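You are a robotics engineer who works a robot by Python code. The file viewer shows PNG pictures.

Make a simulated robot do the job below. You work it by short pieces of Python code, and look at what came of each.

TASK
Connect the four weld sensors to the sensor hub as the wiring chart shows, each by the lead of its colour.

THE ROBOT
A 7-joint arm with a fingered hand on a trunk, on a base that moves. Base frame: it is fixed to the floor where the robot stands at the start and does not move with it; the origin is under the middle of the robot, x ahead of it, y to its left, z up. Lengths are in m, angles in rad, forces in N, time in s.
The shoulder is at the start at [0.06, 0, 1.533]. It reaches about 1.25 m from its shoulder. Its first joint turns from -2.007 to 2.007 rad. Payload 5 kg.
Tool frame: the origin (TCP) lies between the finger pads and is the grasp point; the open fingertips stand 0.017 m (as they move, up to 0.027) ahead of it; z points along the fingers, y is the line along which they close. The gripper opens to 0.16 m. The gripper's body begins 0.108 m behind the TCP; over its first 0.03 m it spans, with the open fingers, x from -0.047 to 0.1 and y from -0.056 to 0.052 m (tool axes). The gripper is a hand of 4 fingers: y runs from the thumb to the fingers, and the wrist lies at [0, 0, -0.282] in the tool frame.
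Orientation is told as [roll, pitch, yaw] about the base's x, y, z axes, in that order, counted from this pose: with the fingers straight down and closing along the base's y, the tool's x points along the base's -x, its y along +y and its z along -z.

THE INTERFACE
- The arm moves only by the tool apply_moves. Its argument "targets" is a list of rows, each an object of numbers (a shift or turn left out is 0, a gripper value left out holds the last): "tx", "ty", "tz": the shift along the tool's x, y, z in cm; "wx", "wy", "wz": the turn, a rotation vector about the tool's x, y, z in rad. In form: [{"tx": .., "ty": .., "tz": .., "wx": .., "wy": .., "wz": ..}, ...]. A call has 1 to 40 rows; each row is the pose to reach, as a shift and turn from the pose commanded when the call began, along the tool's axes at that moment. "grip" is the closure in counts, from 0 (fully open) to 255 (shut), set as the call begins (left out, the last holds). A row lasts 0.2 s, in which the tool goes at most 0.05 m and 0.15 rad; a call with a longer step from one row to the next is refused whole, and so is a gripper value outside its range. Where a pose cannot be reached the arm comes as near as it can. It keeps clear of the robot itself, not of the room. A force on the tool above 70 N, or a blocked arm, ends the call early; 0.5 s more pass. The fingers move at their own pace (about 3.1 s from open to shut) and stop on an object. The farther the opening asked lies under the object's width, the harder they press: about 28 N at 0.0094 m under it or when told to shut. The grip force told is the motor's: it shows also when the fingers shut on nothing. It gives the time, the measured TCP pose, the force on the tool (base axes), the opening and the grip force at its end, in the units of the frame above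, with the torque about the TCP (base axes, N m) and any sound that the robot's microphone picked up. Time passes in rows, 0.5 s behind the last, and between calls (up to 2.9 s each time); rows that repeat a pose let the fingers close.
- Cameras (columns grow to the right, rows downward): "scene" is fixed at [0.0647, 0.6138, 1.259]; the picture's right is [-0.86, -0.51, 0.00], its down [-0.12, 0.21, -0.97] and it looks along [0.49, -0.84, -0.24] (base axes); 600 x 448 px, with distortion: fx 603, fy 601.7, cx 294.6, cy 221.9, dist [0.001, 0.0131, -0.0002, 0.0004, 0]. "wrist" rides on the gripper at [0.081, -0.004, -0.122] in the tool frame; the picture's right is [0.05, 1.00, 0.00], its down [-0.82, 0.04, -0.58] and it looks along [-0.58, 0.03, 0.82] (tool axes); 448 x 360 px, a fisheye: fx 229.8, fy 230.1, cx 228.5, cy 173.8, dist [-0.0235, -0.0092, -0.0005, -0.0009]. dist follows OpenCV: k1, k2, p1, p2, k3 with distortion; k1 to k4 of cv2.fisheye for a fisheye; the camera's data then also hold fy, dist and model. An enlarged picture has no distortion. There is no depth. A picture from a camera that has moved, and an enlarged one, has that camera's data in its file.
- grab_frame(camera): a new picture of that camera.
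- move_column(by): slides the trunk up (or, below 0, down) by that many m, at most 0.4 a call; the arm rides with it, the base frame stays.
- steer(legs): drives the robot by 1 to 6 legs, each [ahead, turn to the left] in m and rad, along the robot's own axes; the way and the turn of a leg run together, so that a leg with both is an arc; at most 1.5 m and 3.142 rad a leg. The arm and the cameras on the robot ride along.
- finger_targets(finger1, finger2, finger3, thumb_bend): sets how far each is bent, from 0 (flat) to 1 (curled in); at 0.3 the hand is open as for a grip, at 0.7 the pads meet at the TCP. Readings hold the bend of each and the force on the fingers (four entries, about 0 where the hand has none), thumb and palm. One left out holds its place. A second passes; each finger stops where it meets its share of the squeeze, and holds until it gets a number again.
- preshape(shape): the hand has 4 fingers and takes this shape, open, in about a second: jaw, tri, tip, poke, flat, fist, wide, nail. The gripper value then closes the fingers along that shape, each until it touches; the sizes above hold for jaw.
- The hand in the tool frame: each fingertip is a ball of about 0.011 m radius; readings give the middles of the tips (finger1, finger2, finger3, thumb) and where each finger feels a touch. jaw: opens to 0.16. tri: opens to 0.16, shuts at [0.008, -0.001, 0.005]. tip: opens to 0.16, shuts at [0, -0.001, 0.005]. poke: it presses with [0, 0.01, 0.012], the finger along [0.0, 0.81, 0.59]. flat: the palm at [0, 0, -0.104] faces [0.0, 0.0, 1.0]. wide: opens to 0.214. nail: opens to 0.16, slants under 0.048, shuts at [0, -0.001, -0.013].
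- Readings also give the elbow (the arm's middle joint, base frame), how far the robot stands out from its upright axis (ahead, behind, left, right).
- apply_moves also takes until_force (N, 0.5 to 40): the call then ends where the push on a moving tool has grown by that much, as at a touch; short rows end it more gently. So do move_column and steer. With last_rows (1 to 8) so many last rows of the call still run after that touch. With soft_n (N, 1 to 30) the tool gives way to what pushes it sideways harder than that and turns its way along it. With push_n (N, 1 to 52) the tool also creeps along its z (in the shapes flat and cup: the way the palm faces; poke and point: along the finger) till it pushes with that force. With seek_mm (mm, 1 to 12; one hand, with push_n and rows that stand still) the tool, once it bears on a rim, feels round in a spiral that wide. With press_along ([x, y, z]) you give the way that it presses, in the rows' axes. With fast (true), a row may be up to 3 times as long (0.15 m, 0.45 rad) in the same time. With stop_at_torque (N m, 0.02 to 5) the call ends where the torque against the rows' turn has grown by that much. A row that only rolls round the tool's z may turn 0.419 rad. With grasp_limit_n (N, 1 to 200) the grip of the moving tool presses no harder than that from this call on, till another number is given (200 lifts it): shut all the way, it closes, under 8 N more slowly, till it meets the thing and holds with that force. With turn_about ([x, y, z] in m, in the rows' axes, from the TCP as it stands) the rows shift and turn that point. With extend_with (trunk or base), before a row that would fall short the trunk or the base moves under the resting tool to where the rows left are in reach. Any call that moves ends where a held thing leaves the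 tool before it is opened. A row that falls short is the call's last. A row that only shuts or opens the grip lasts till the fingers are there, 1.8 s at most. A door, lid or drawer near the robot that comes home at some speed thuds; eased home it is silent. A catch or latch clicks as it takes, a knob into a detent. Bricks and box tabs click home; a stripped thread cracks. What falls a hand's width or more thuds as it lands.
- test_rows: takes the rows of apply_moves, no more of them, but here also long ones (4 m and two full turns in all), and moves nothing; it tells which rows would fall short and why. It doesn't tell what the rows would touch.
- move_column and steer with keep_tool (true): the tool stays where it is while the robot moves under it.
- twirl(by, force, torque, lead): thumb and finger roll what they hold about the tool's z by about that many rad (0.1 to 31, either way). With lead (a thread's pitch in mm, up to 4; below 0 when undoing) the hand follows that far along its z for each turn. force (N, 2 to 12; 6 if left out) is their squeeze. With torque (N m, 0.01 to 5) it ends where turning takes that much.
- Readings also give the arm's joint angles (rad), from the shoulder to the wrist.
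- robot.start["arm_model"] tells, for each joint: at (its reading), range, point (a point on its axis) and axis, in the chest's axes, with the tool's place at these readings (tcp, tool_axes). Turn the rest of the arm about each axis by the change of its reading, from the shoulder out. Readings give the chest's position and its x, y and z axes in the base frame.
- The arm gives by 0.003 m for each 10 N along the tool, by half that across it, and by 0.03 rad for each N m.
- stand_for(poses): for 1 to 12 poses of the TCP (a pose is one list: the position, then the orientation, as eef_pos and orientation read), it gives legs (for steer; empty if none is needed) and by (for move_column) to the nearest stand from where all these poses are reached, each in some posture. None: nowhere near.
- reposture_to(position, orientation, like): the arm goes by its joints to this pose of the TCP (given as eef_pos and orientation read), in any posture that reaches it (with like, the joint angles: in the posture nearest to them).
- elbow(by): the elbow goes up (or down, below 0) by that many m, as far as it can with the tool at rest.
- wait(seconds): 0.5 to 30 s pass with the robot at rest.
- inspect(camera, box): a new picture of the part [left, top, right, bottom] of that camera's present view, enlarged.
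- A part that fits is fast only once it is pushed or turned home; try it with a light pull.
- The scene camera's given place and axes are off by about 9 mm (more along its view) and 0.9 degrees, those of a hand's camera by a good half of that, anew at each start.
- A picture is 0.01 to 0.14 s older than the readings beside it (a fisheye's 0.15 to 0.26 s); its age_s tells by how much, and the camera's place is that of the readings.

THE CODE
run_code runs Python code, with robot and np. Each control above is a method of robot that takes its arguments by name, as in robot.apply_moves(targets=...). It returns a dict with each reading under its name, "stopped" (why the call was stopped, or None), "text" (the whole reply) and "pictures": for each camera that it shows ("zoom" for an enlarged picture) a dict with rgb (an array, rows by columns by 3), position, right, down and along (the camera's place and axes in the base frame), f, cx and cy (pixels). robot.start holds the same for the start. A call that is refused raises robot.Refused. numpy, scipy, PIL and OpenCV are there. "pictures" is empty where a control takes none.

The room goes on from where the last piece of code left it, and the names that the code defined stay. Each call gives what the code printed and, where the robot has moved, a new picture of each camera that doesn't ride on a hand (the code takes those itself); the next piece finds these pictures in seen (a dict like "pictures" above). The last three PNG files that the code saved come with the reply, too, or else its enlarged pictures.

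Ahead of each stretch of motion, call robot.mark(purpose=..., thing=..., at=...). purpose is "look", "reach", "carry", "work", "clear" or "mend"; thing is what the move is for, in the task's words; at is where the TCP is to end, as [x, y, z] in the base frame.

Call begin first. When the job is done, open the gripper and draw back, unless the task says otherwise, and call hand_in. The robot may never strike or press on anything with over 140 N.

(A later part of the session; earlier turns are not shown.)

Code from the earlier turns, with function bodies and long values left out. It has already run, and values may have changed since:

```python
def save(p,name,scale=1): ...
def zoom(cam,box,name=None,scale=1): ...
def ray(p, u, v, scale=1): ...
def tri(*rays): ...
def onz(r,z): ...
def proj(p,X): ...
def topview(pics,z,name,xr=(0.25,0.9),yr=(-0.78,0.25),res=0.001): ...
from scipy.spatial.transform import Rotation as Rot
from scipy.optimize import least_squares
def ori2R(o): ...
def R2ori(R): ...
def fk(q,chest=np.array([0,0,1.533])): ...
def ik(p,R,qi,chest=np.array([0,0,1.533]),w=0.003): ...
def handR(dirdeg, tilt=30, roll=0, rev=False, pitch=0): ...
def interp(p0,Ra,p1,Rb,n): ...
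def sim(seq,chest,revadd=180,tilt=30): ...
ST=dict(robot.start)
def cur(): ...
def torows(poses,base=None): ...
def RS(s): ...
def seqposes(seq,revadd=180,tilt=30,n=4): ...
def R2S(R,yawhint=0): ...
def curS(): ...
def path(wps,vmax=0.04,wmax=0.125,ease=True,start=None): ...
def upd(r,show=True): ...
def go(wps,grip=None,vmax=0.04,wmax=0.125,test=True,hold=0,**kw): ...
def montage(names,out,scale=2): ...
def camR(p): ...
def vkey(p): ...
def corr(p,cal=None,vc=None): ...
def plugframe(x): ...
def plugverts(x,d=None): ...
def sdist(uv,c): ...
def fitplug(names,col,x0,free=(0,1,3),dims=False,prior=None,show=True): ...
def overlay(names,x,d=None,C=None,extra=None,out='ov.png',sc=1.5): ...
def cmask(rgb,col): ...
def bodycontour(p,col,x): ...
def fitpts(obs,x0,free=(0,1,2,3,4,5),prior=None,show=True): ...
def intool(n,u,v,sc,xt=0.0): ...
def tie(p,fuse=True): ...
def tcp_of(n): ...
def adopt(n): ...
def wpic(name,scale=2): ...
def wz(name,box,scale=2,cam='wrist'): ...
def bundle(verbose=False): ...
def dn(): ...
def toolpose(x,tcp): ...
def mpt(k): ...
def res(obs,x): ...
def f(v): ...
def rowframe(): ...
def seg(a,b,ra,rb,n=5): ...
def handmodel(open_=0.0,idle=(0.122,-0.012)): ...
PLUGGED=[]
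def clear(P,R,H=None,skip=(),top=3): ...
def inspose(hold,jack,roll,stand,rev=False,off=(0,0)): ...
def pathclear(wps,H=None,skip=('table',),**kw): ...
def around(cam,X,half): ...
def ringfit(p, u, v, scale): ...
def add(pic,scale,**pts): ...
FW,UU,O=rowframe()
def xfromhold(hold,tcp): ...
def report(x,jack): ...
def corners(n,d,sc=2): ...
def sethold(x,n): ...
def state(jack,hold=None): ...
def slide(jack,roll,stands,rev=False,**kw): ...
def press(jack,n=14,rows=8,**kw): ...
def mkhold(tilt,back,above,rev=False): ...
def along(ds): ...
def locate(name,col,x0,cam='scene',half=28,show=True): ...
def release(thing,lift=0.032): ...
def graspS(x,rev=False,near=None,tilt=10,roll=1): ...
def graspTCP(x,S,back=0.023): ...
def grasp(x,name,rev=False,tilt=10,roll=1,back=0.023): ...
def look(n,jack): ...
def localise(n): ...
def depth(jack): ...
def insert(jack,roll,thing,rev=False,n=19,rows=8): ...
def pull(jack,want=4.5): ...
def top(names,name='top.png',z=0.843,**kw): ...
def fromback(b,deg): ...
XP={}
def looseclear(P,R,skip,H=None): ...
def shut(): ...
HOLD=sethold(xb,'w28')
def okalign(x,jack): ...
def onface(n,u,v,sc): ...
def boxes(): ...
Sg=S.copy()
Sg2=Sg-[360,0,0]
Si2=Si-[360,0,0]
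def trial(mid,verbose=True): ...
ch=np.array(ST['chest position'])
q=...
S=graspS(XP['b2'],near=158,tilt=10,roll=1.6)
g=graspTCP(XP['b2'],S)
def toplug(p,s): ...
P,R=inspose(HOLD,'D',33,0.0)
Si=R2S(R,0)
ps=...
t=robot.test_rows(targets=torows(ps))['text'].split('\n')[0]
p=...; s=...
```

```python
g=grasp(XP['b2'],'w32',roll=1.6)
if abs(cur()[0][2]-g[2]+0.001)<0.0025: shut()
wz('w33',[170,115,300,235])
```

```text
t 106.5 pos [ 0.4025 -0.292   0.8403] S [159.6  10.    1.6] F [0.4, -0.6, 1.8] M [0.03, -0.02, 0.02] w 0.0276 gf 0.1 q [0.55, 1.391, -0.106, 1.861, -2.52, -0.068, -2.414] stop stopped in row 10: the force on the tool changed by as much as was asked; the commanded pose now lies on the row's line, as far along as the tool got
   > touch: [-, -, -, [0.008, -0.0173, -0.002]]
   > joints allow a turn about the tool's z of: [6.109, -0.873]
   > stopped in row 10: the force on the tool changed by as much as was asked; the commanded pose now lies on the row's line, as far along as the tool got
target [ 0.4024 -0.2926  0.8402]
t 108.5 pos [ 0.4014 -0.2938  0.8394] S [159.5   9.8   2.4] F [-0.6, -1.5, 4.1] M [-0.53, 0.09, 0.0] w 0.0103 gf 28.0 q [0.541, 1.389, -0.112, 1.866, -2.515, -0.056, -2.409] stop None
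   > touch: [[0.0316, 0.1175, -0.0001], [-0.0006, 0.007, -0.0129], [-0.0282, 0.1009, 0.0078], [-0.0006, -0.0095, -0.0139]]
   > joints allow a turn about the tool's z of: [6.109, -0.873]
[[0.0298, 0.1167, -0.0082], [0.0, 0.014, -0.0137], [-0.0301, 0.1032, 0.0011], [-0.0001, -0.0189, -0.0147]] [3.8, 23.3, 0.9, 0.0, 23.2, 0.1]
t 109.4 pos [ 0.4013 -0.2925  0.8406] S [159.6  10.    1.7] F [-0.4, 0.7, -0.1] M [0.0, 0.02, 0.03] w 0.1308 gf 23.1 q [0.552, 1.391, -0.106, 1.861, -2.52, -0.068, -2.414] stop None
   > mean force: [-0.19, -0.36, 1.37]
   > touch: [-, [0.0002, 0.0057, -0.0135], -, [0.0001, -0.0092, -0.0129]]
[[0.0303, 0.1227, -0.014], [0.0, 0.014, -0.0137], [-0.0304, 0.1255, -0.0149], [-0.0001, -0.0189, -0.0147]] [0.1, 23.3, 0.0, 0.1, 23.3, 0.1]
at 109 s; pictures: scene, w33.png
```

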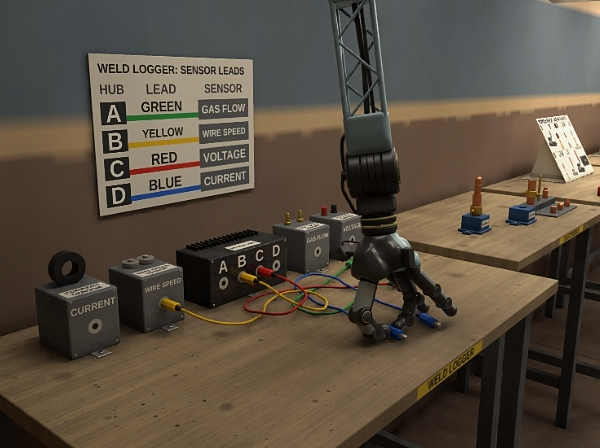

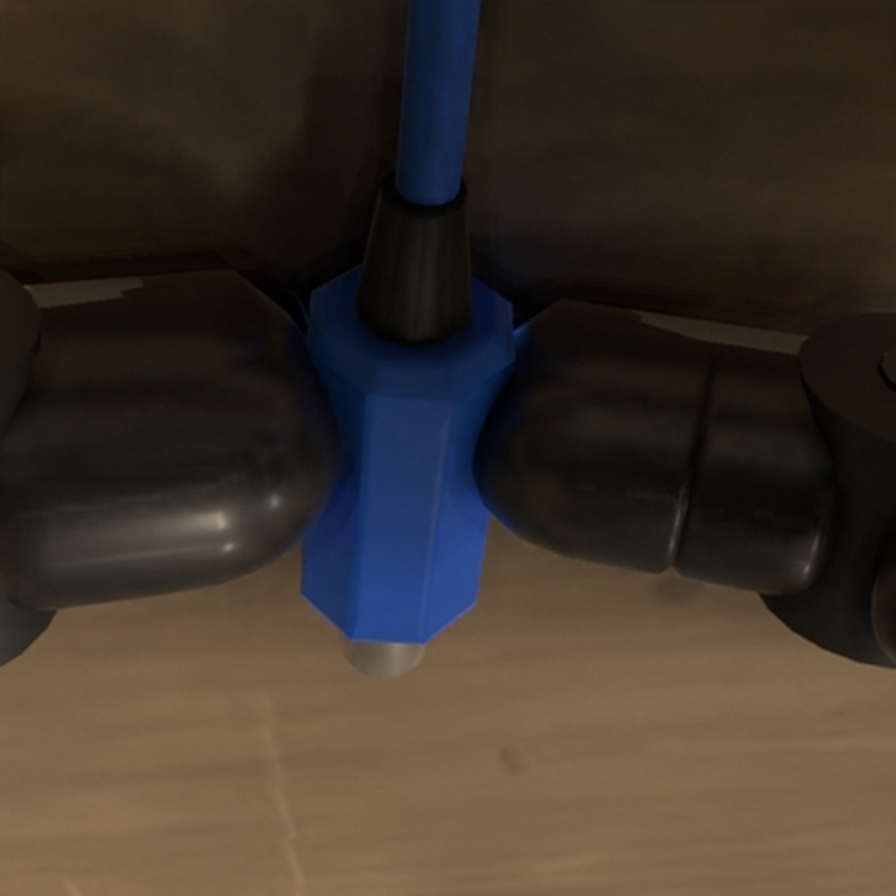

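```python
wo=corners('w33',dict(r1=(452,401),r2=(366,395),r0=(514,360),r3=(309,348),r7=(512,303),r4=(312,293),f1=(425,643),f2=(351,640),f0=(476,603),f3=(302,594),back=(428,190)))
xb=fitpts(wo,XP['b2'],show=False); HOLD=sethold(xb,'w33'); print(HOLD); del XP['b2']
P,R=inspose(HOLD,'D',32,0.026); S=R2S(R,0); print(clear(*inspose(HOLD,'D',32,0),top=6))
p,s=curS()
wps=[(p+[0.0,0.0,0.016],s),(p+[0.035,-0.008,0.06],(s[0]-30,10,6)),((0.55,-0.35,0.93),(55,10,20)),(P-0.03*FW+[0,0.002,0.02],S+[10,0,-1]),(P,S)]
pathclear(wps)
robot.mark(purpose='carry',thing='plug of the blue lead to hub jack D',at=P.tolist())
r=go(wps,hold=1); print(ST['finger forces'])
look('34','D')
```

```text
plug [ 0.3806 -0.2823  0.8477] [159.   -0.1   2.5] res mm [ 0.2 -0.1  0.  -0.   0.1  0.1 -0.1  0.1  0.   0.2  0.1  0.  -0.  -0.1 -0.  -0.2  0.   0.1 -0.1  0.  -0.2 -0.2]
(array([-0.0235, -0.0019, -0.0033]), array([-0.9843, -0.0091,  0.1765]))
[(6.7, 'f3', 'hub'), (7.1, 'palm', 'gas'), (10.2, 'thumb', 'hub'), (10.4, 'f2', 'plugC'), (12.2, 'f2', 'hub'), (15.3, 'thumb', 'table')]
rows 26 least clearance (15.2, 'f2', 'plugC') row 25 table mm [19 41 49 54 58 62 65 68 71 73 75 77 78 78 78 77 75 73 69 64 58 51 44 37 24 15]
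t 115.3 pos [ 0.6621 -0.3992  0.8774] S [-9.6 10.5 32. ] F [-0.1, -0.2, 0.0] M [0.06, -0.01, -0.01] w 0.1309 gf 23.0 q [0.499, 1.607, -0.511, 1.136, -1.749, -1.127, 0.166] stop None
   > touch: [-, [0.0002, 0.0064, -0.013], -, [0.0005, -0.01, -0.013]]
   > joints allow a turn about the tool's z of: [2.793, -3.491]
[0.0, 23.3, 0.0, 0.1, 23.0, 0.0]
at 115 s; pictures: scene, w34.png, s34.png
```

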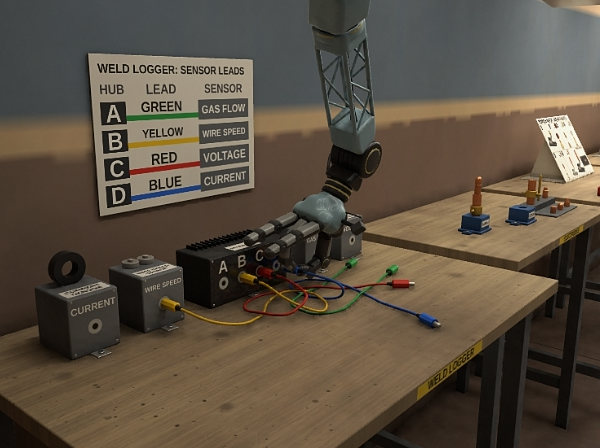

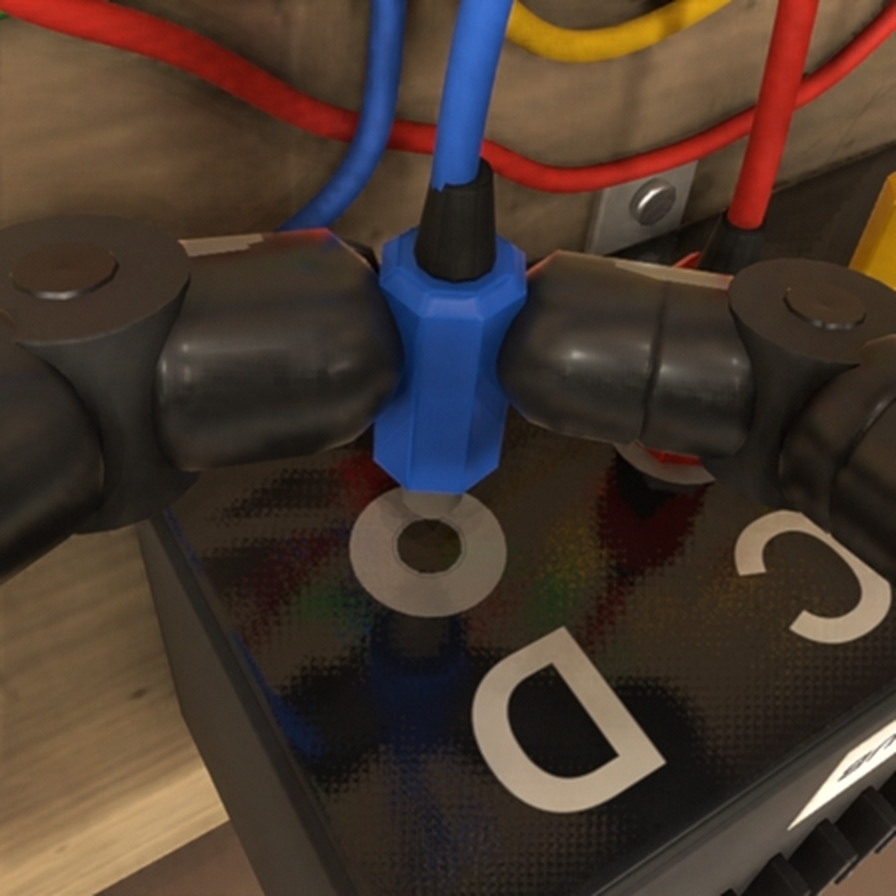

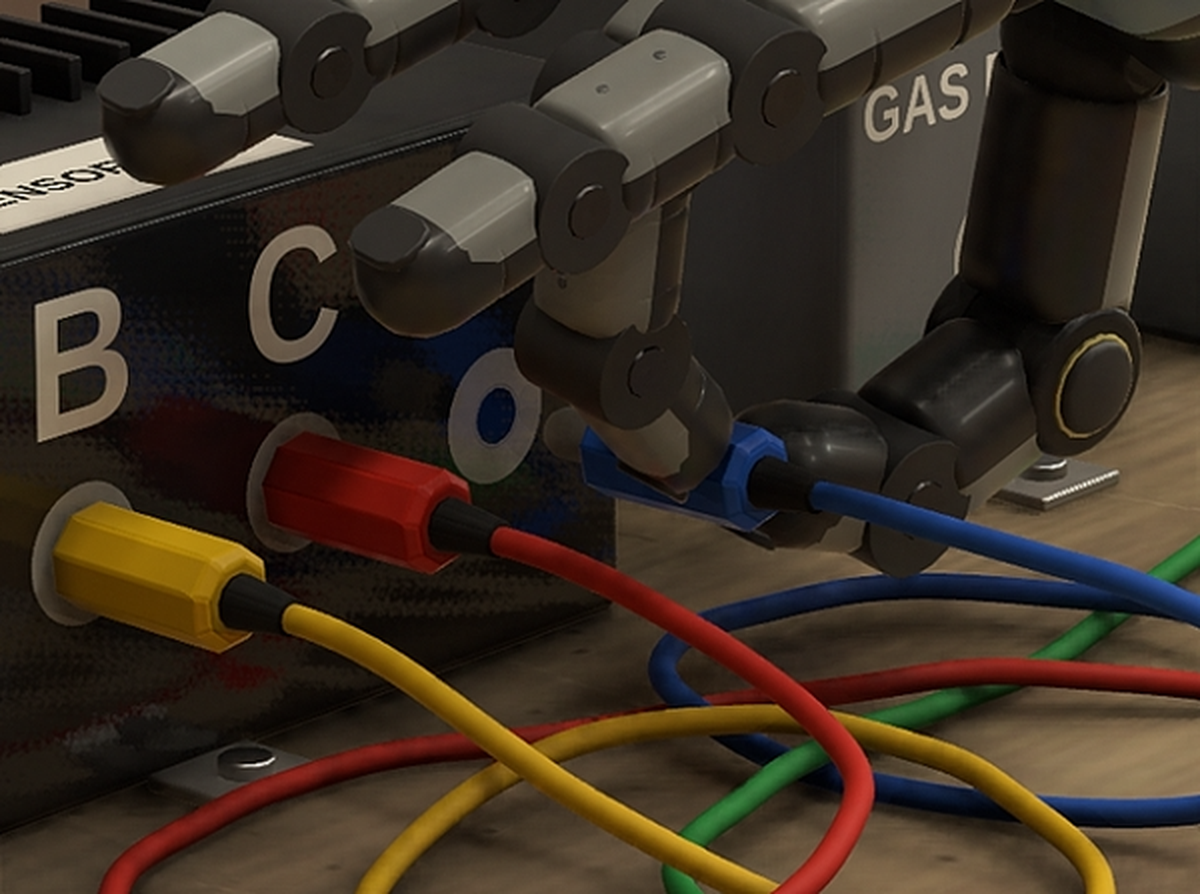

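```python
add('w34',2,D=(429,546)); localise('w34')
wo=corners('w34',dict(r1=(482,320),r2=(416,316),r0=(526,287),r3=(380,279),r7=(526,252),r4=(384,244),f1=(462,492),f2=(407,488),f0=(499,463),f3=(374,456)))
x0=xfromhold(HOLD,tcp_of('w34')); report(x0,'D')
xb=fitpts(wo+corners('s34',dict(back=(815,493))),x0); report(xb,'D'); HOLD=sethold(xb,'w34'); print(HOLD,ST['fingertips'])
t=robot.test_rows(targets=torows([inspose(HOLD,'D',32,s_) for s_ in(0.02,0.01,0,-0.012)]))['text'].split('\n')[0]; print(t)
if okalign(xb,'D') and 'every row' in t:
    ok=insert('D',32,'plug of the blue lead into hub jack D'); print(ok)
    if ok: pull('D'); PLUGGED.append('D')
look('35','D')
```

```text
w34 D [-1.1  0.3] r 0.0122 inl 0.86
view [ 0.001   0.     -0.     -0.0001  0.0021 -0.0004] res [0.4 0. ]
tip-jack (fw,left,up) mm [-11.7   0.1  -0.2] axis off deg [0.2 0.1]
plug [ 0.6817 -0.4078  0.8843] [-9.7 -0.5 33.9] res mm [ 0.1 -0.   0.3 -0.1  0.1  0.5 -0.3  0.3 -0.  -0.1 -0.2 -0.4 -0.1 -0.1  0.2 -0.   0.   0.1 -0.  -0.1  0.1  0.2]
tip-jack (fw,left,up) mm [-13.4  -0.3   0.3] axis off deg [ 0.7 -0.5]
(array([-0.0221, -0.002 , -0.0044]), array([-0.9818, -0.0078,  0.1899])) [[0.0303, 0.1227, -0.014], [0.0, 0.014, -0.0137], [-0.0296, 0.126, -0.0152], [-0.0001, -0.0189, -0.0147]]
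every row is in reach
t 117.9 pos [ 0.6817 -0.4011  0.8761] S [-9.6 11.4 31.9] F [-1.0, 1.9, 1.9] M [-0.01, -0.04, 0.0] w 0.1305 gf 24.6 q [0.499, 1.625, -0.511, 1.082, -1.744, -1.126, 0.202] stop stopped in row 11: the force on the tool changed by as much as was asked; the commanded pose now lies on the row's line, as far along as the tool got
   > touch: [-, [0.0003, 0.0072, -0.0123], -, [-0.0006, -0.0105, -0.013]]
   > joints allow a turn about the tool's z of: [2.793, -3.316]
   > stopped in row 11: the force on the tool changed by as much as was asked; the commanded pose now lies on the row's line, as far along as the tool got
front-jack mm [-6.9  0.2 -1.5] F(fw,l,up) [-1.3  1.7  1.9] fingers [0.0, 25.1, 0.0, 0.1, 23.0, 0.1]
t 119.7 pos [ 0.6889 -0.4021  0.877 ] S [-10.   11.2  31.9] F [-18.4, 7.0, 5.1] M [-0.06, -0.22, -0.13] w 0.13 gf 26.1 q [0.499, 1.635, -0.515, 1.052, -1.749, -1.131, 0.229] stop None
   > mean force: [-11.23, 4.56, 3.21]
   > touch: [-, [-0.0003, 0.0075, -0.0125], -, [-0.0001, -0.0101, -0.0132]]
   > joints allow a turn about the tool's z of: [2.618, -3.316]
   > heard: snap
front-jack mm [ 0.3  0.4 -0.7] F(fw,l,up) [-19.4   3.6   5.1] fingers [0.0, 28.6, 0.0, 0.0, 22.9, 0.0]
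True
t 121.0 pos [ 0.6864 -0.4025  0.8775] S [-9.7 11.4 31.9] F [6.4, -0.7, -0.4] M [0.0, 0.04, 0.04] w 0.1301 gf 23.9 q [0.497, 1.628, -0.517, 1.068, -1.745, -1.131, 0.215] stop None
   > mean force: [6.09, -1.37, 0.51]
   > touch: [-, [0.0004, 0.0073, -0.0112], -, [0.0, -0.0099, -0.0126]]
   > joints allow a turn about the tool's z of: [2.793, -3.316]
front-jack mm [-2.1 -0.4 -0.1] F(fw,l,up) [ 6.4  0.5 -0.4] fingers [0.0, 24.7, 0.0, 0.1, 24.2, 0.0]
at 121 s; pictures: scene, ov.png, w35.png, s35.png
```

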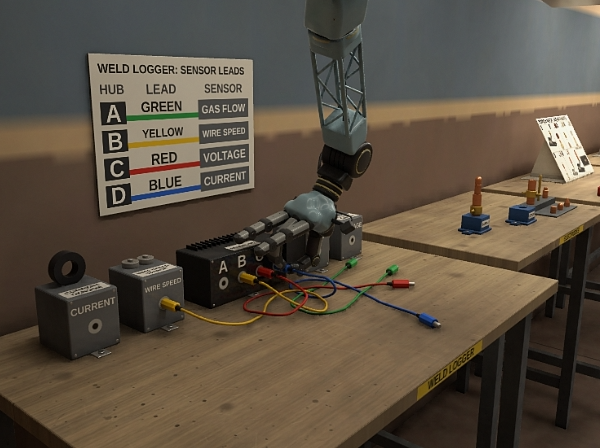

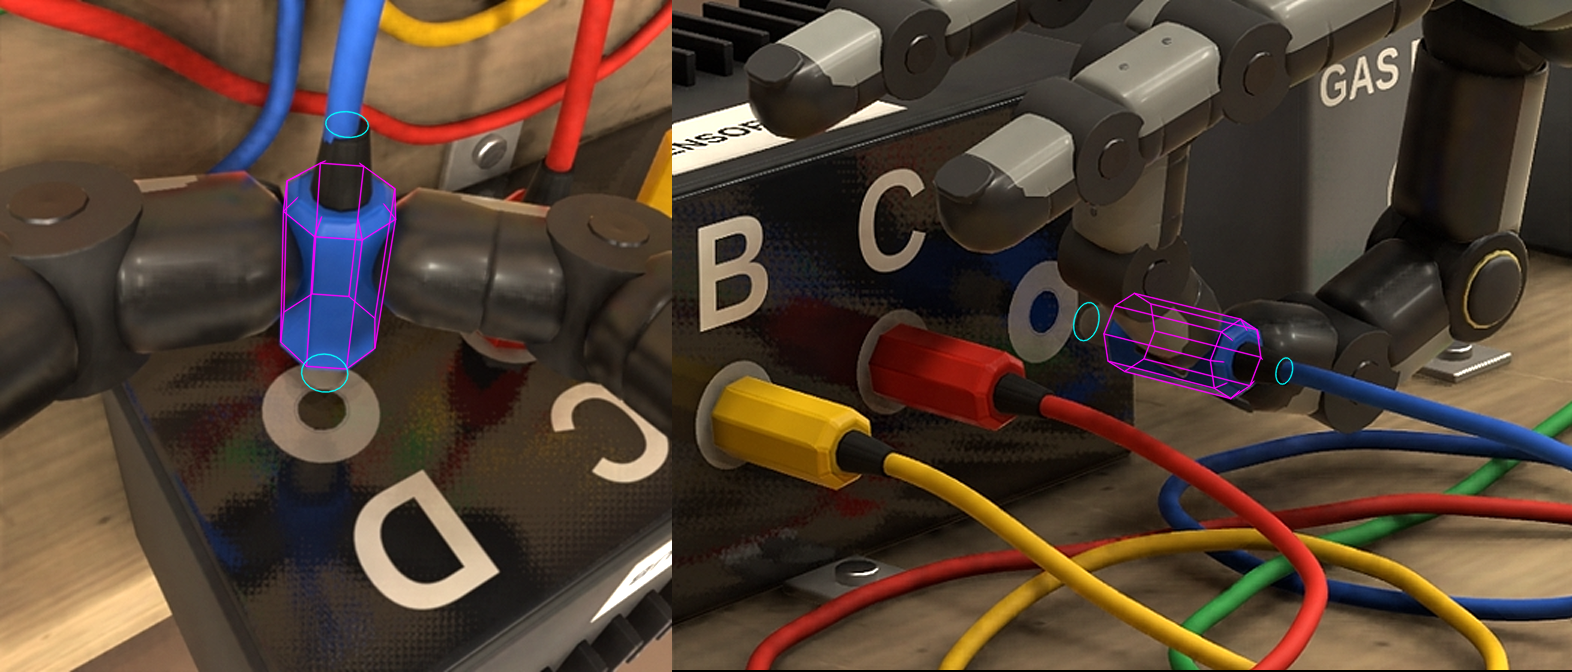

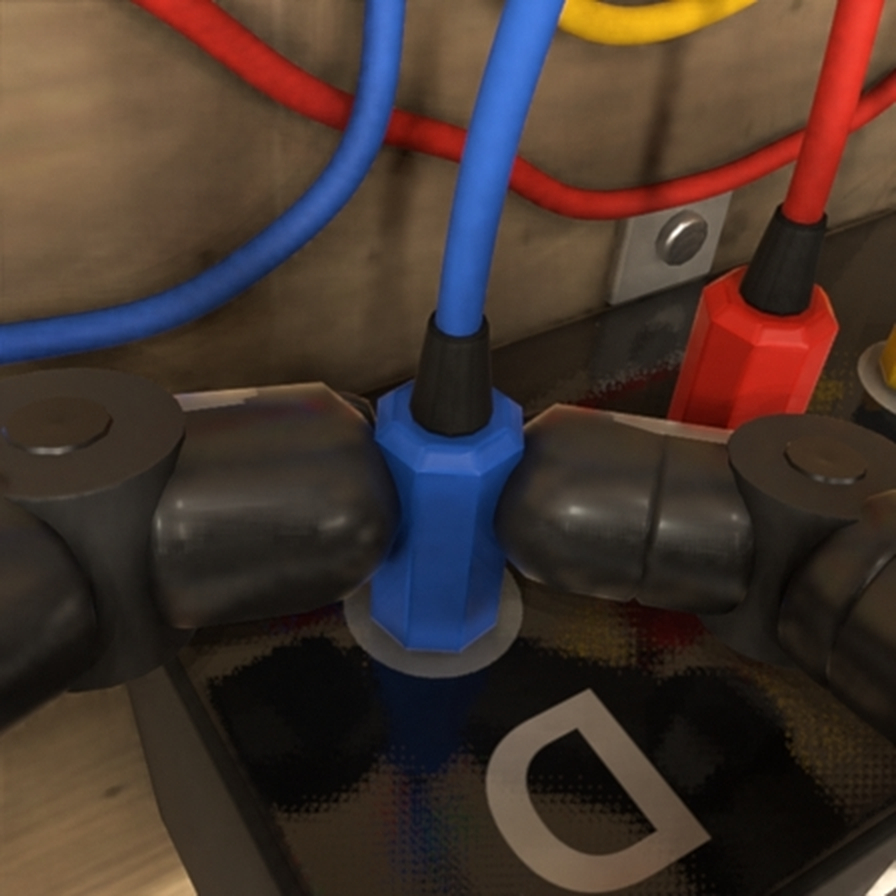

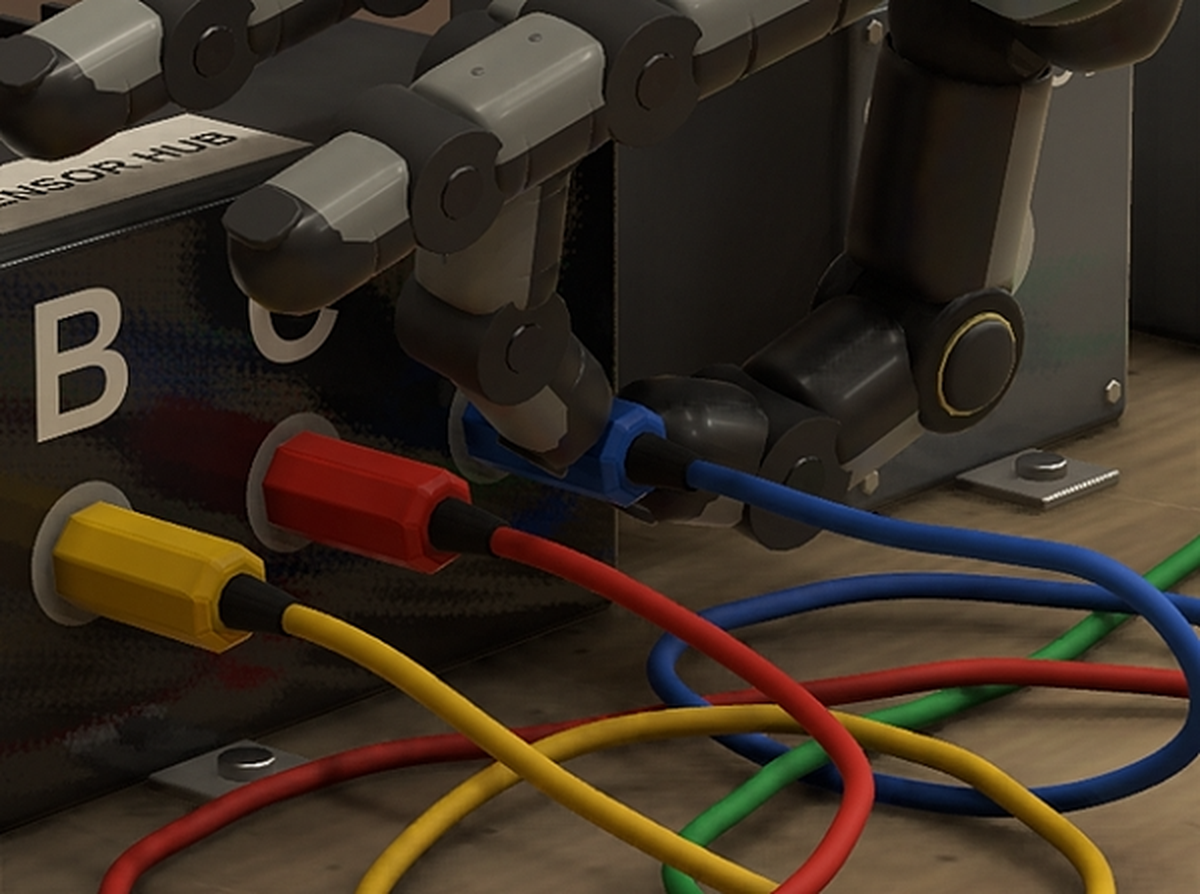

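```python
def ikq3(p,R,q3,qi,chest):
    def f(v):
        q=np.insert(v,2,q3); pp,RR,_=fk(q,chest); return np.r_[pp-p,0.3*Rot.from_matrix(RR@R.T).as_rotvec()]
    s=least_squares(f,np.delete(qi,2)); q=np.insert(s.x,2,q3); q[[4,6]]=(q[[4,6]]+np.pi)%(2*np.pi)-np.pi
    if q[5]<0: q[5]*=-1; q[[4,6]]=(q[[4,6]]+2*np.pi)%(2*np.pi)-np.pi
    return q,np.linalg.norm(s.fun)
Hr=mkhold(5,0.021,0.005,True); Hr10=mkhold(10,0.023,0.005,True); Hn10=mkhold(10,0.023,0.005)
def gp(n,rev,tilt=10,dy=0):
    S=graspS(XP[n],rev,tilt=tilt)+[dy,0,0]; return graspTCP(XP[n],S),RS(S)
POS=dict(g1=gp('g1',True,5,-15),GAS=inspose(Hr,'GAS',32,0,True),r1=gp('r1',True),VOLT=inspose(Hr10,'VOLT',25,0,True),g2=gp('g2',True),A=inspose(Hr10,'A',32,0,True),b1r=gp('b1',True),b1n=gp('b1',False),CURr=inspose(Hr10,'CUR',32,0,True),CURn=inspose(Hn10,'CUR',25,0))
for dz in(0.0,0.15):
    print('dz',dz)
    for n,(P_,R_) in POS.items():
        out=''
        for q3 in(-0.8,-0.4,0,0.4,0.8):
            q,e=ikq3(P_,R_,q3,np.array([0.6,1.4,q3,1.4,0.3,0.5,0.5]),np.array([0,0,1.533-dz]))
            out+=' | %.2f %5.2f %4.2f %5.2f%s'%(q[1],q[4],q[5],q[6],'!' if e>1e-3 else ' ')
        print('%5s'%n,out)
```

```text
dz 0.0
   g1  | 1.78  1.06 0.82  2.19  | 1.68  0.50 0.69  2.39  | 1.65 -0.14 0.66  2.67  | 1.68 -0.74 0.73  2.93  | 1.78 -1.25 0.89  3.06 
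  GAS  | 1.71  0.92 0.29  0.85  | 1.56 -0.63 0.24  2.03  | 1.51 -1.40 0.47  2.44  | 1.56 -1.77 0.75  2.44  | 1.71 -2.09 1.02  2.30 
   r1  | 1.70  1.30 0.72  2.68  | 1.53  0.61 0.45  3.02  | 1.47 -0.42 0.42 -2.53  | 1.53 -1.16 0.64 -2.10  | 1.70 -1.61 0.96 -2.02 
 VOLT  | 1.73  1.25 0.38  0.36  | 1.61  0.27 0.21  0.95  | 1.56 -0.97 0.29  1.82  | 1.61 -1.53 0.51  2.00  | 1.73 -1.90 0.74  1.94 
   g2  | 1.71  1.38 0.63  1.55  | 1.56  0.73 0.38  1.84  | 1.51 -0.39 0.33  2.62  | 1.56 -1.19 0.53  3.08  | 1.71 -1.65 0.81 -3.13 
    A  | 1.70  1.09 0.27  1.06  | 1.50 -0.93 0.23  2.72  | 1.44 -1.55 0.55  3.01  | 1.50 -1.85 0.88  2.95  | 1.70 -2.14 1.22  2.77 
  b1r  | 1.72  1.73 0.88 -3.11  | 1.47  1.33 0.40 -3.08  | 1.39 -0.40 0.16 -1.63  | 1.47 -1.45 0.51 -0.86  | 1.72 -1.79 0.99 -0.90 
  b1n  | 1.73  1.73 0.85  0.04  | 1.47  1.33 0.37  0.08  | 1.39 -0.63 0.16  1.75  | 1.47 -1.51 0.53  2.34  | 1.73 -1.83 1.01  2.28 
 CURr  | 1.71  0.62 0.56  1.82  | 1.54 -0.32 0.51  2.44  | 1.49 -1.02 0.70  2.85  | 1.54 -1.48 0.98  2.97  | 1.71 -1.86 1.29  2.94 
 CURn  | 1.67  2.10 1.10 -2.75  | 1.47  1.83 0.76 -2.92  | 1.41  1.55 0.42 -2.99  | 1.47  0.62 0.11 -2.39  | 1.67 -1.45 0.34 -0.67 
dz 0.15
   g1  | 1.51  1.04 0.86  2.07  | 1.39  0.49 0.69  2.31  | 1.35 -0.14 0.65  2.67  | 1.39 -0.73 0.75  2.99  | 1.51 -1.22 0.95 -3.11 
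  GAS  | 1.44  0.90 0.30  0.70  | 1.28 -0.60 0.25  1.90  | 1.23 -1.33 0.48  2.36  | 1.28 -1.65 0.76  2.40  | 1.44 -1.93 1.07  2.31 
   r1  | 1.42  1.14 0.73  2.64  | 1.24  0.49 0.48  3.05  | 1.19 -0.38 0.46 -2.58  | 1.24 -1.02 0.66 -2.15  | 1.42 -1.44 0.98 -2.00 
 VOLT  | 1.47  1.24 0.42  0.22  | 1.32  0.32 0.23  0.82  | 1.28 -0.91 0.31  1.75  | 1.32 -1.45 0.54  1.99  | 1.47 -1.78 0.81  1.97 
   g2  | 1.44  1.27 0.66  1.49  | 1.28  0.64 0.41  1.84  | 1.23 -0.35 0.37  2.58  | 1.28 -1.08 0.55  3.06  | 1.44 -1.51 0.85 -3.10 
    A  | 1.41  0.92 0.26  1.02  | 1.21 -0.91 0.26  2.59  | 1.16 -1.45 0.55  2.90  | 1.21 -1.70 0.87  2.89  | 1.41 -1.95 1.22  2.79 
  b1r  | 1.39  1.48 0.80 -3.14  | 1.16  1.03 0.39 -2.90  | 1.09 -0.27 0.23 -1.76  | 1.16 -1.20 0.49 -1.00  | 1.39 -1.55 0.91 -0.87 
  b1n  | 1.39  1.49 0.77  0.02  | 1.16  1.02 0.35  0.27  | 1.09 -0.42 0.22  1.54  | 1.16 -1.26 0.50  2.21  | 1.39 -1.59 0.93  2.31 
 CURr  | 1.43  0.50 0.56  1.76  | 1.26 -0.37 0.53  2.40  | 1.20 -0.98 0.72  2.79  | 1.26 -1.36 0.99  2.94  | 1.43 -1.69 1.32  2.95 
 CURn  | 1.38  1.89 1.09 -2.76  | 1.19  1.66 0.74 -2.85  | 1.13  1.40 0.43 -2.82  | 1.19  0.55 0.16 -2.21  | 1.38 -1.25 0.33 -0.67
at 121 s; pictures: none, as the robot has not moved
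```

```python
release('plug of the blue lead in hub jack D',lift=0.04)
robot.mark(purpose='reach',thing='plug of the green lead',at=[0.6236,-0.6095,0.84])
upd(robot.move_column(by=-0.16,keep_tool=True)); print(ST['chest position'])
x=XP['g1']; Sg=graspS(x,True,near=90,tilt=5,roll=1)+[-15,0,0]; g=graspTCP(x,Sg,0.021)
P,R=inspose(Hr,'GAS',32,0.0,True); Si=R2S(R,170)
p,s=curS()
toG=[(p+[-0.05,-0.03,0.02],(8,7,22)),((0.575,-0.55,0.92),(55,-2,6)),(g-0.04*FW+[0,0,0.042],Sg)]
seqw=toG+[(g+[0,0,0.03],Sg),(g,Sg),(g-0.05*FW+[0,0,0.03],Sg),(P-0.065*FW+[0,-0.01,0.015],Si-[45,0,15]),(P-0.03*FW,Si),(P+0.01*FW,Si)]
ps=path(seqw,vmax=0.045,wmax=0.14); print(len(ps)); print(robot.test_rows(targets=torows(ps))['text'])
wz('s36',[265,235,425,335],2,cam='scene')
```

```text
t 122.8 pos [ 0.6753 -0.4201  0.9101] S [-9.7 11.4 31.8] F [1.4, -0.4, 1.3] M [-0.03, 0.03, -0.01] w 0.0279 gf 0.1 q [0.508, 1.576, -0.536, 1.117, -1.759, -1.162, 0.199] stop None
   > joints allow a turn about the tool's z of: [2.793, -3.316]
t 125.8 pos [ 0.6753 -0.4202  0.9104] S [-9.7 11.4 31.8] F [0.1, 1.3, 0.6] M [0.0, -0.01, 0.05] w 0.028 gf 0.1 q [0.442, 1.309, -0.599, 1.356, -1.826, -1.244, 0.204] stop None
[0.0001, -0.0009, 1.3669]
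30
every row is in reach
fingertips at the last pose, as now bent (base frame): [[0.682, -0.653, 0.952], [0.667, -0.568, 0.902], [0.622, -0.647, 0.955], [0.675, -0.525, 0.876]]
at 126 s; pictures: scene, s36.png
```

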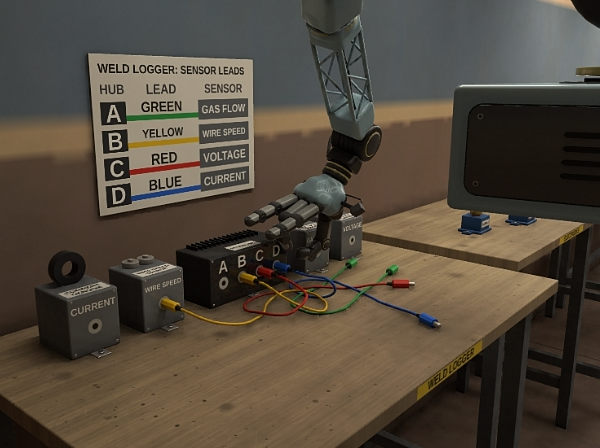

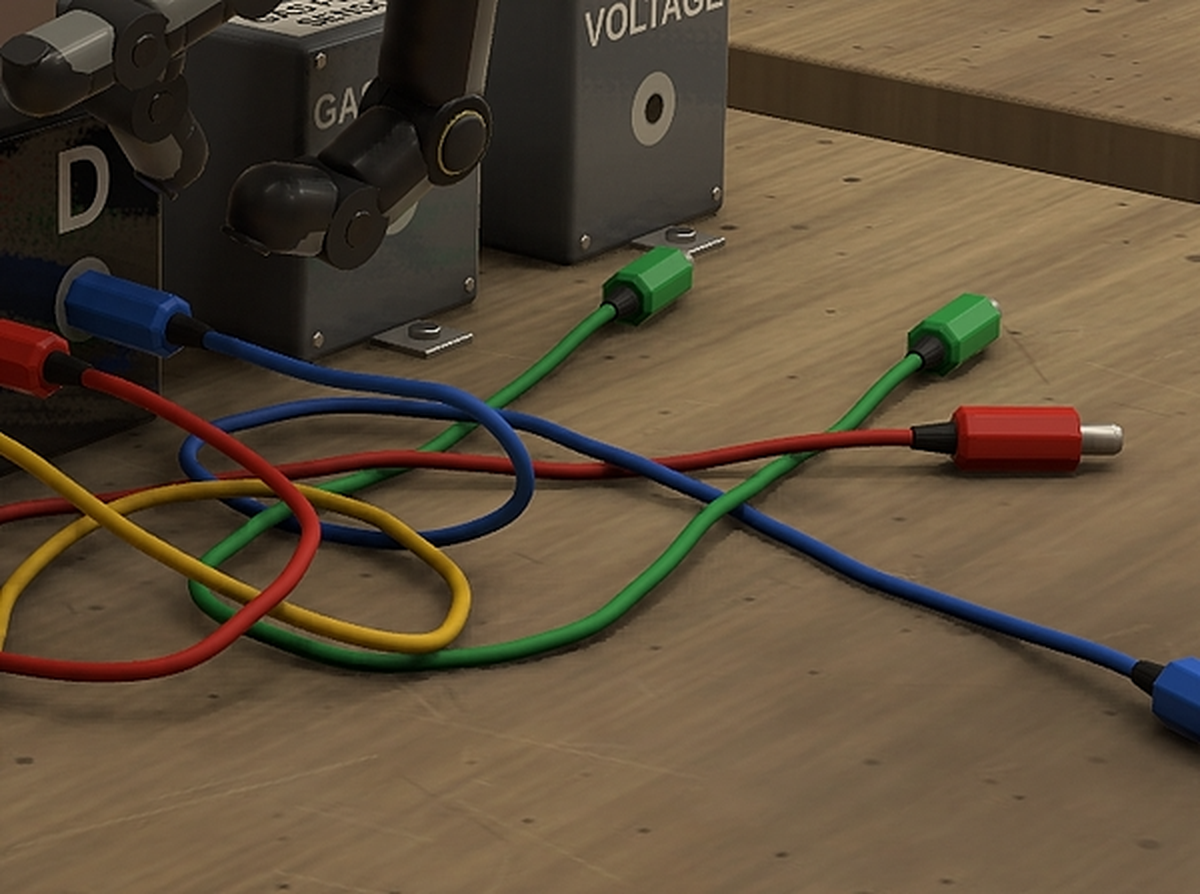

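```python
toG=[(p+[-0.05,-0.025,0.02],(8,7,22)),((0.575,-0.545,0.92),(55,-2,6)),(g-0.045*FW+[0,0,0.035],Sg)]
pathclear(toG,handmodel(0.006))
r=go(toG,hold=1)
if r:
    XP['g1']=locate('w37','g',XP['g1'],cam='wrist',half=55); wpic('w37f'); wz('s37',around('scene',g+[0,0,0.05],50),2,cam='scene')
```

```text
rows 15 least clearance (11.8, 'thumb', 'gas') row 13 table mm [50 61 70 74 76 78 79 80 80 79 78 74 61 45 36]
t 129.6 pos [ 0.5781 -0.6012  0.8759] S [77.2 -5.   1.1] F [0.7, -0.1, 0.3] M [0.01, -0.01, 0.02] w 0.028 gf 0.0 q [0.44, 1.335, -0.672, 1.319, -2.248, -0.752, -1.127] stop None
   > joints allow a turn about the tool's z of: [4.189, -2.094]
plug [ 0.6263 -0.6295  0.8472] [-89.3   0.    0. ] inl 0.68 
plug [ 0.6263 -0.6295  0.8472] [-89.3   0.    0. ] inl 0.68
at 130 s; pictures: scene, ov.png, w37f.png, s37.png
```

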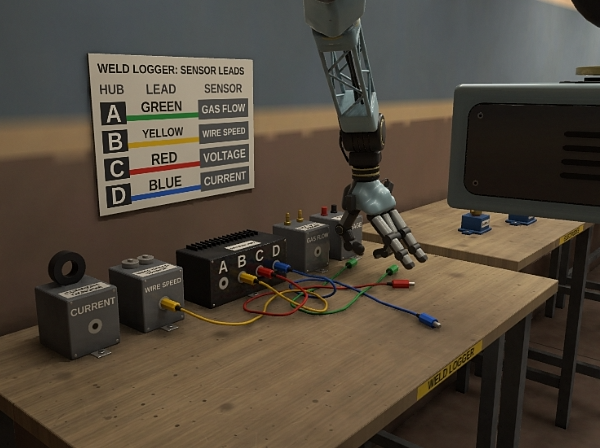

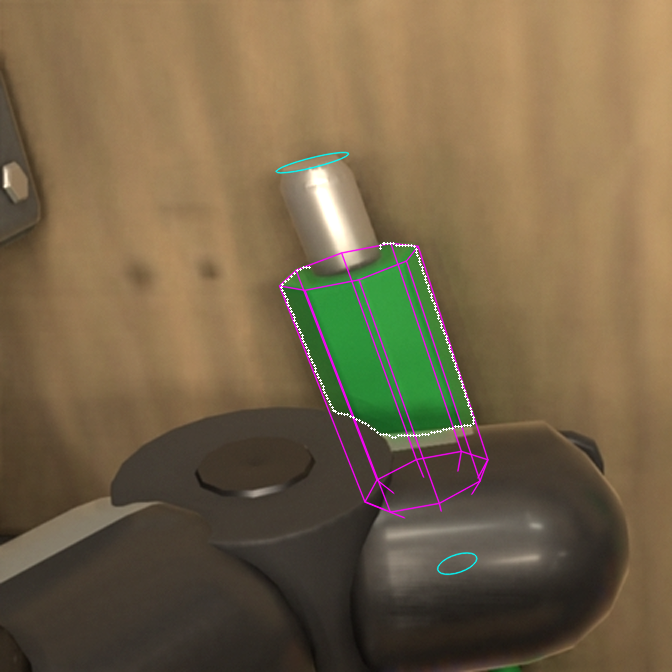

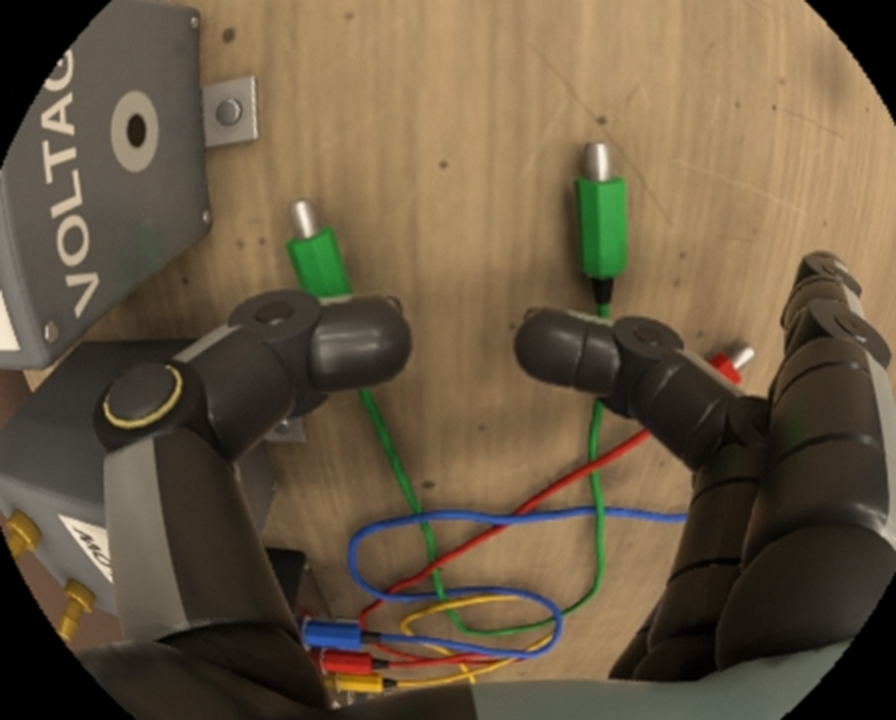

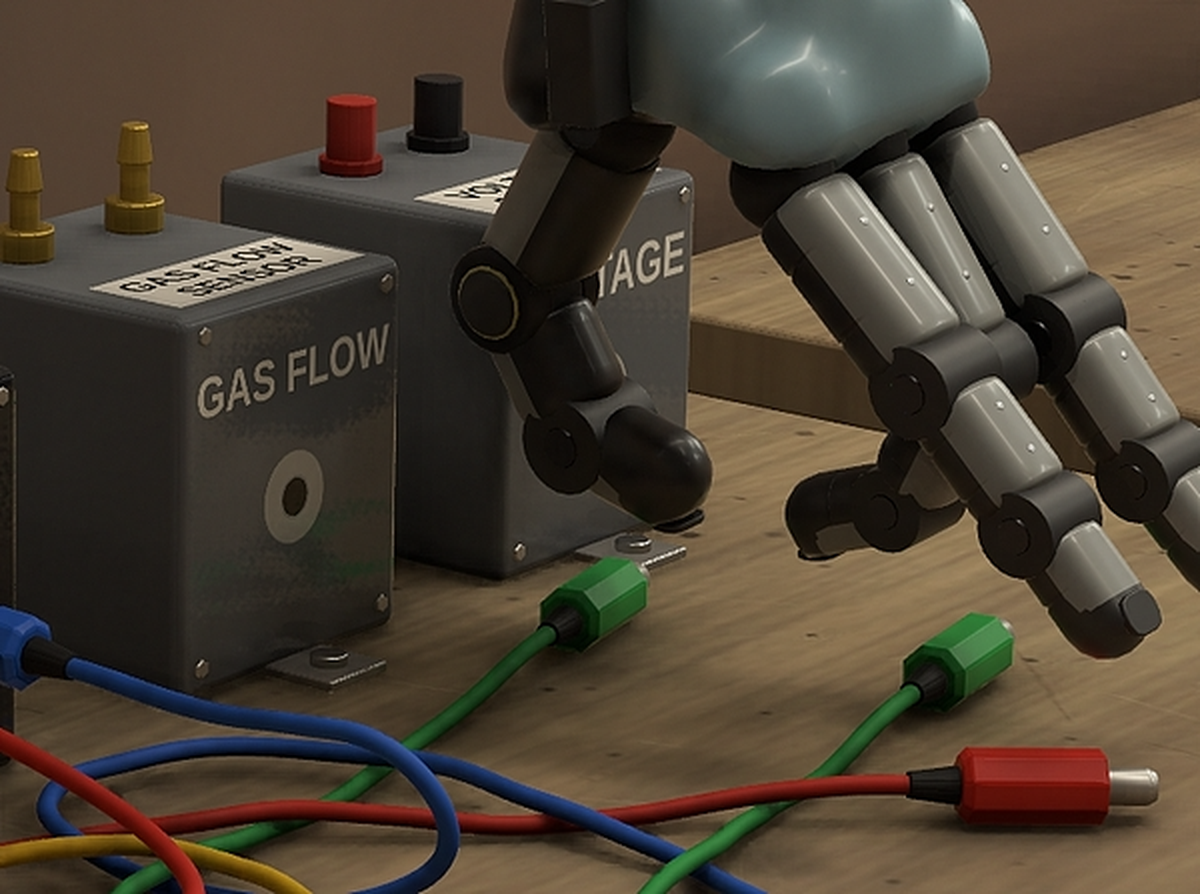

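```python
add('w37f',2,VOLT=(135,131),voltBL=(207,217),voltBR=(195,21),voltTL=(51,330)); localise('w37f')
x=fitplug(['w37','s37'],'g',XP['g1'],free=(0,1,3),show=False); XP['g1']=x
XP['g2']=locate('w37b','g',XP['g2'],cam='wrist',half=55,show=False)
adopt('w37'); p,s=curS()
Sg=np.array([77.4,-5,1.0]); g=graspTCP(x,Sg,0.021); print(g,clear(g,RS(Sg),handmodel(0.007),skip=('table',)))
R=RS(Sg); ps=[(p+(g+[0,0,0.024]-p)*a+[0,0,0.005*np.sin(np.pi*a)],R) for a in np.linspace(0,1,10)[1:]]
ps+=[(g+[0,0,h],R) for h in [0.019,0.014,0.009,0.005,0.003]+list(np.arange(0.0018,-0.005,-0.0012))]
upd(robot.apply_moves(targets=torows(ps),until_force=2.5))
wz('w38',[170,115,300,235]); wz('s38',around('scene',g+[0,0,0.05],50),2,cam='scene')
```

```text
w37f VOLT [ 0.6 -0.6] r 0.0122 inl 0.85
view [ 0.0001  0.0006 -0.      0.     -0.0001 -0.0008] res [-0.7 -1.5 -0.4 -0.4  0.6  1.5  1.4  3.1]
plug [ 0.6267 -0.6289  0.8472] [-88.5   0.    0. ] inl 0.56 
plug [ 0.5256 -0.6312  0.8472] [-90.9   0.    0. ] inl 0.76 
plug [ 0.5256 -0.6312  0.8472] [-90.9   0.    0. ] inl 0.76 
[ 0.6236 -0.6088  0.8401] [(2.7, 'thumb', 'gas'), (3.5, 'palm', 'gas'), (7.1, 'thumb', 'volt')]
t 134.3 pos [ 0.6236 -0.6097  0.8393] S [77.3 -5.   1.1] F [1.0, 0.6, 1.8] M [0.02, -0.06, 0.0] w 0.0279 gf 0.0 q [0.443, 1.45, -0.695, 1.129, -2.253, -0.813, -1.018] stop stopped in row 20: the force on the tool changed by as much as was asked; the commanded pose now lies on the row's line, as far along as the tool got
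   > touch: [-, -, -, [-0.0043, -0.0198, -0.0025]]
   > joints allow a turn about the tool's z of: [4.189, -2.269]
   > stopped in row 20: the force on the tool changed by as much as was asked; the commanded pose now lies on the row's line, as far along as the tool got
at 134 s; pictures: scene, w38.png, s38.png
```

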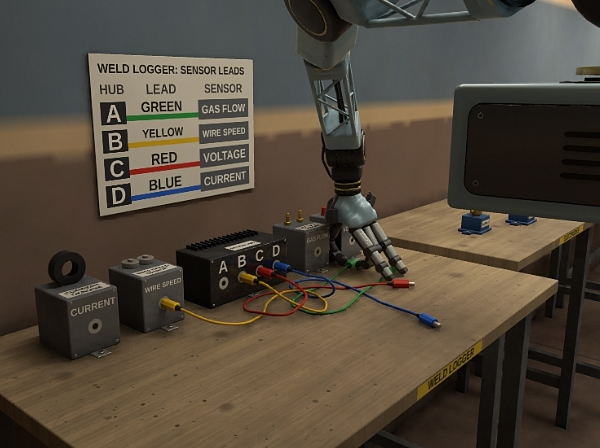

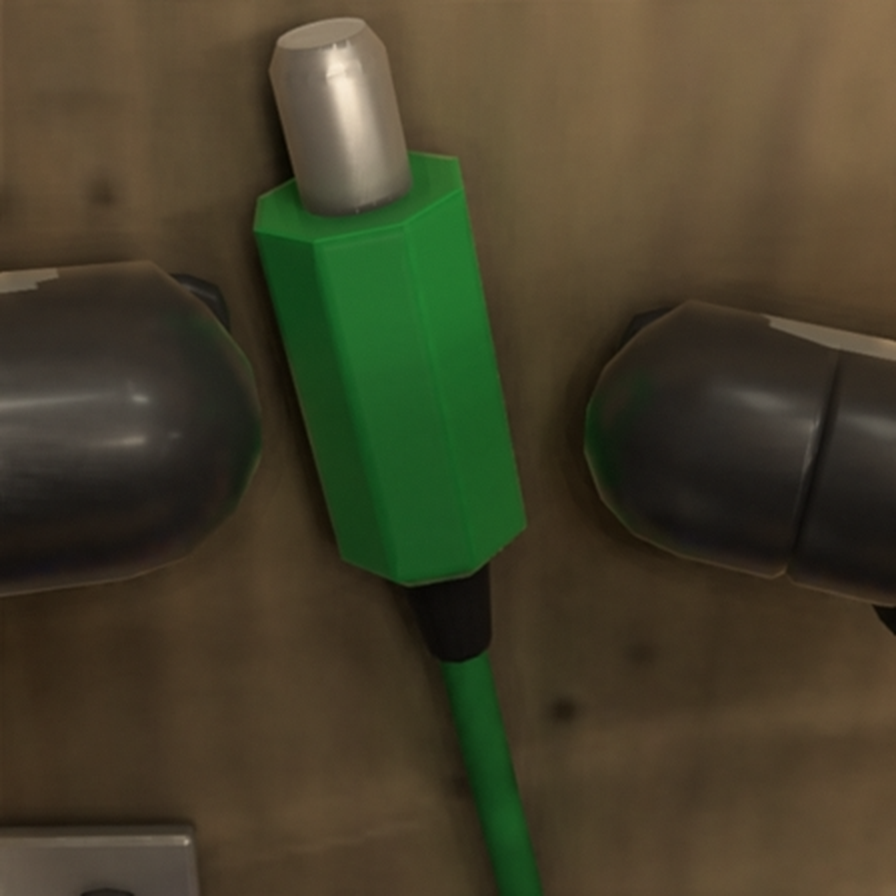

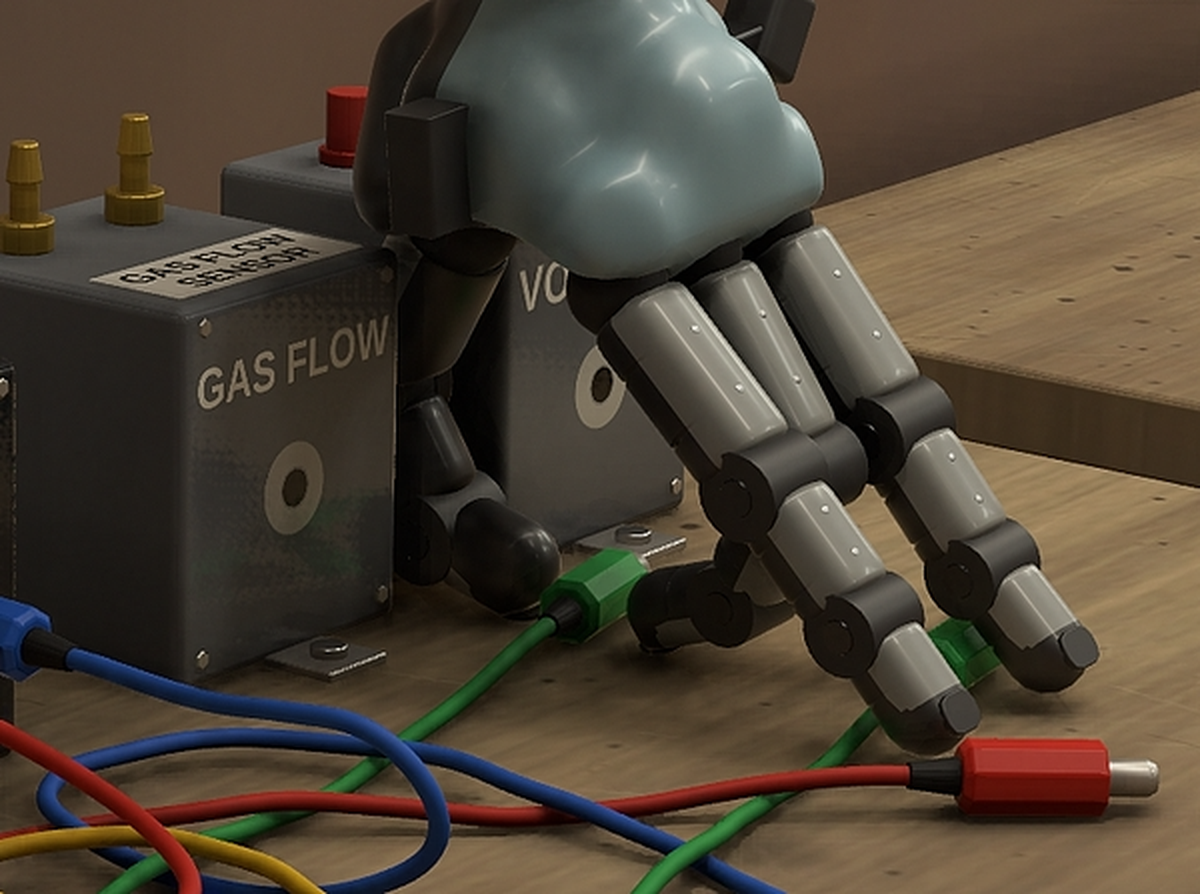

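```python
def shut(n=3):
    d=np.array(dn())*0.04
    upd(robot.apply_moves(targets=[dict(tx=d[0]*s,ty=d[1]*s,tz=d[2]*s) for s in(0.5,1,1)[:n]],grip=255)); print(ST['fingertips'],ST['finger forces'])
    upd(robot.finger_targets(finger1=0,finger3=0)); print(ST['fingertips'],ST['finger forces'])
shut(2)
wz('w39',[170,105,300,235]); wz('s39',around('scene',g+[0,0,0.05],50),2,cam='scene')
```

```text
t 136.0 pos [ 0.6224 -0.6091  0.8406] S [77.2 -5.   2. ] F [-1.3, 1.0, 3.6] M [0.19, 0.46, -0.02] w 0.0117 gf 28.3 q [0.442, 1.454, -0.703, 1.121, -2.262, -0.829, -1.005] stop None
   > touch: [[0.0294, 0.1096, 0.006], [-0.0007, 0.0072, -0.0132], [-0.031, 0.1157, 0.0019], [0.0014, -0.0099, -0.0136]]
   > joints allow a turn about the tool's z of: [4.189, -2.269]
[[0.03, 0.1102, -0.0027], [-0.0003, 0.0149, -0.0127], [-0.0304, 0.1147, -0.0066], [0.0003, -0.0188, -0.0151]] [0.9, 23.4, 3.3, 0.0, 23.2, 0.0]
t 136.9 pos [ 0.6231 -0.6085  0.8385] S [77.2 -5.   1.2] F [-0.2, 0.8, 1.2] M [0.0, 0.03, 0.0] w 0.1288 gf 23.6 q [0.443, 1.45, -0.695, 1.127, -2.253, -0.813, -1.016] stop None
   > mean force: [-0.5, 0.25, 0.98]
   > touch: [-, [-0.0012, 0.0073, -0.0132], -, [0.0012, -0.0097, -0.0134]]
[[0.0301, 0.1221, -0.0125], [-0.0003, 0.0149, -0.0127], [-0.0301, 0.1241, -0.0138], [0.0003, -0.0188, -0.0151]] [0.1, 24.3, 0.0, 0.1, 24.2, 0.0]
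at 137 s; pictures: scene, w39.png, s39.png
```

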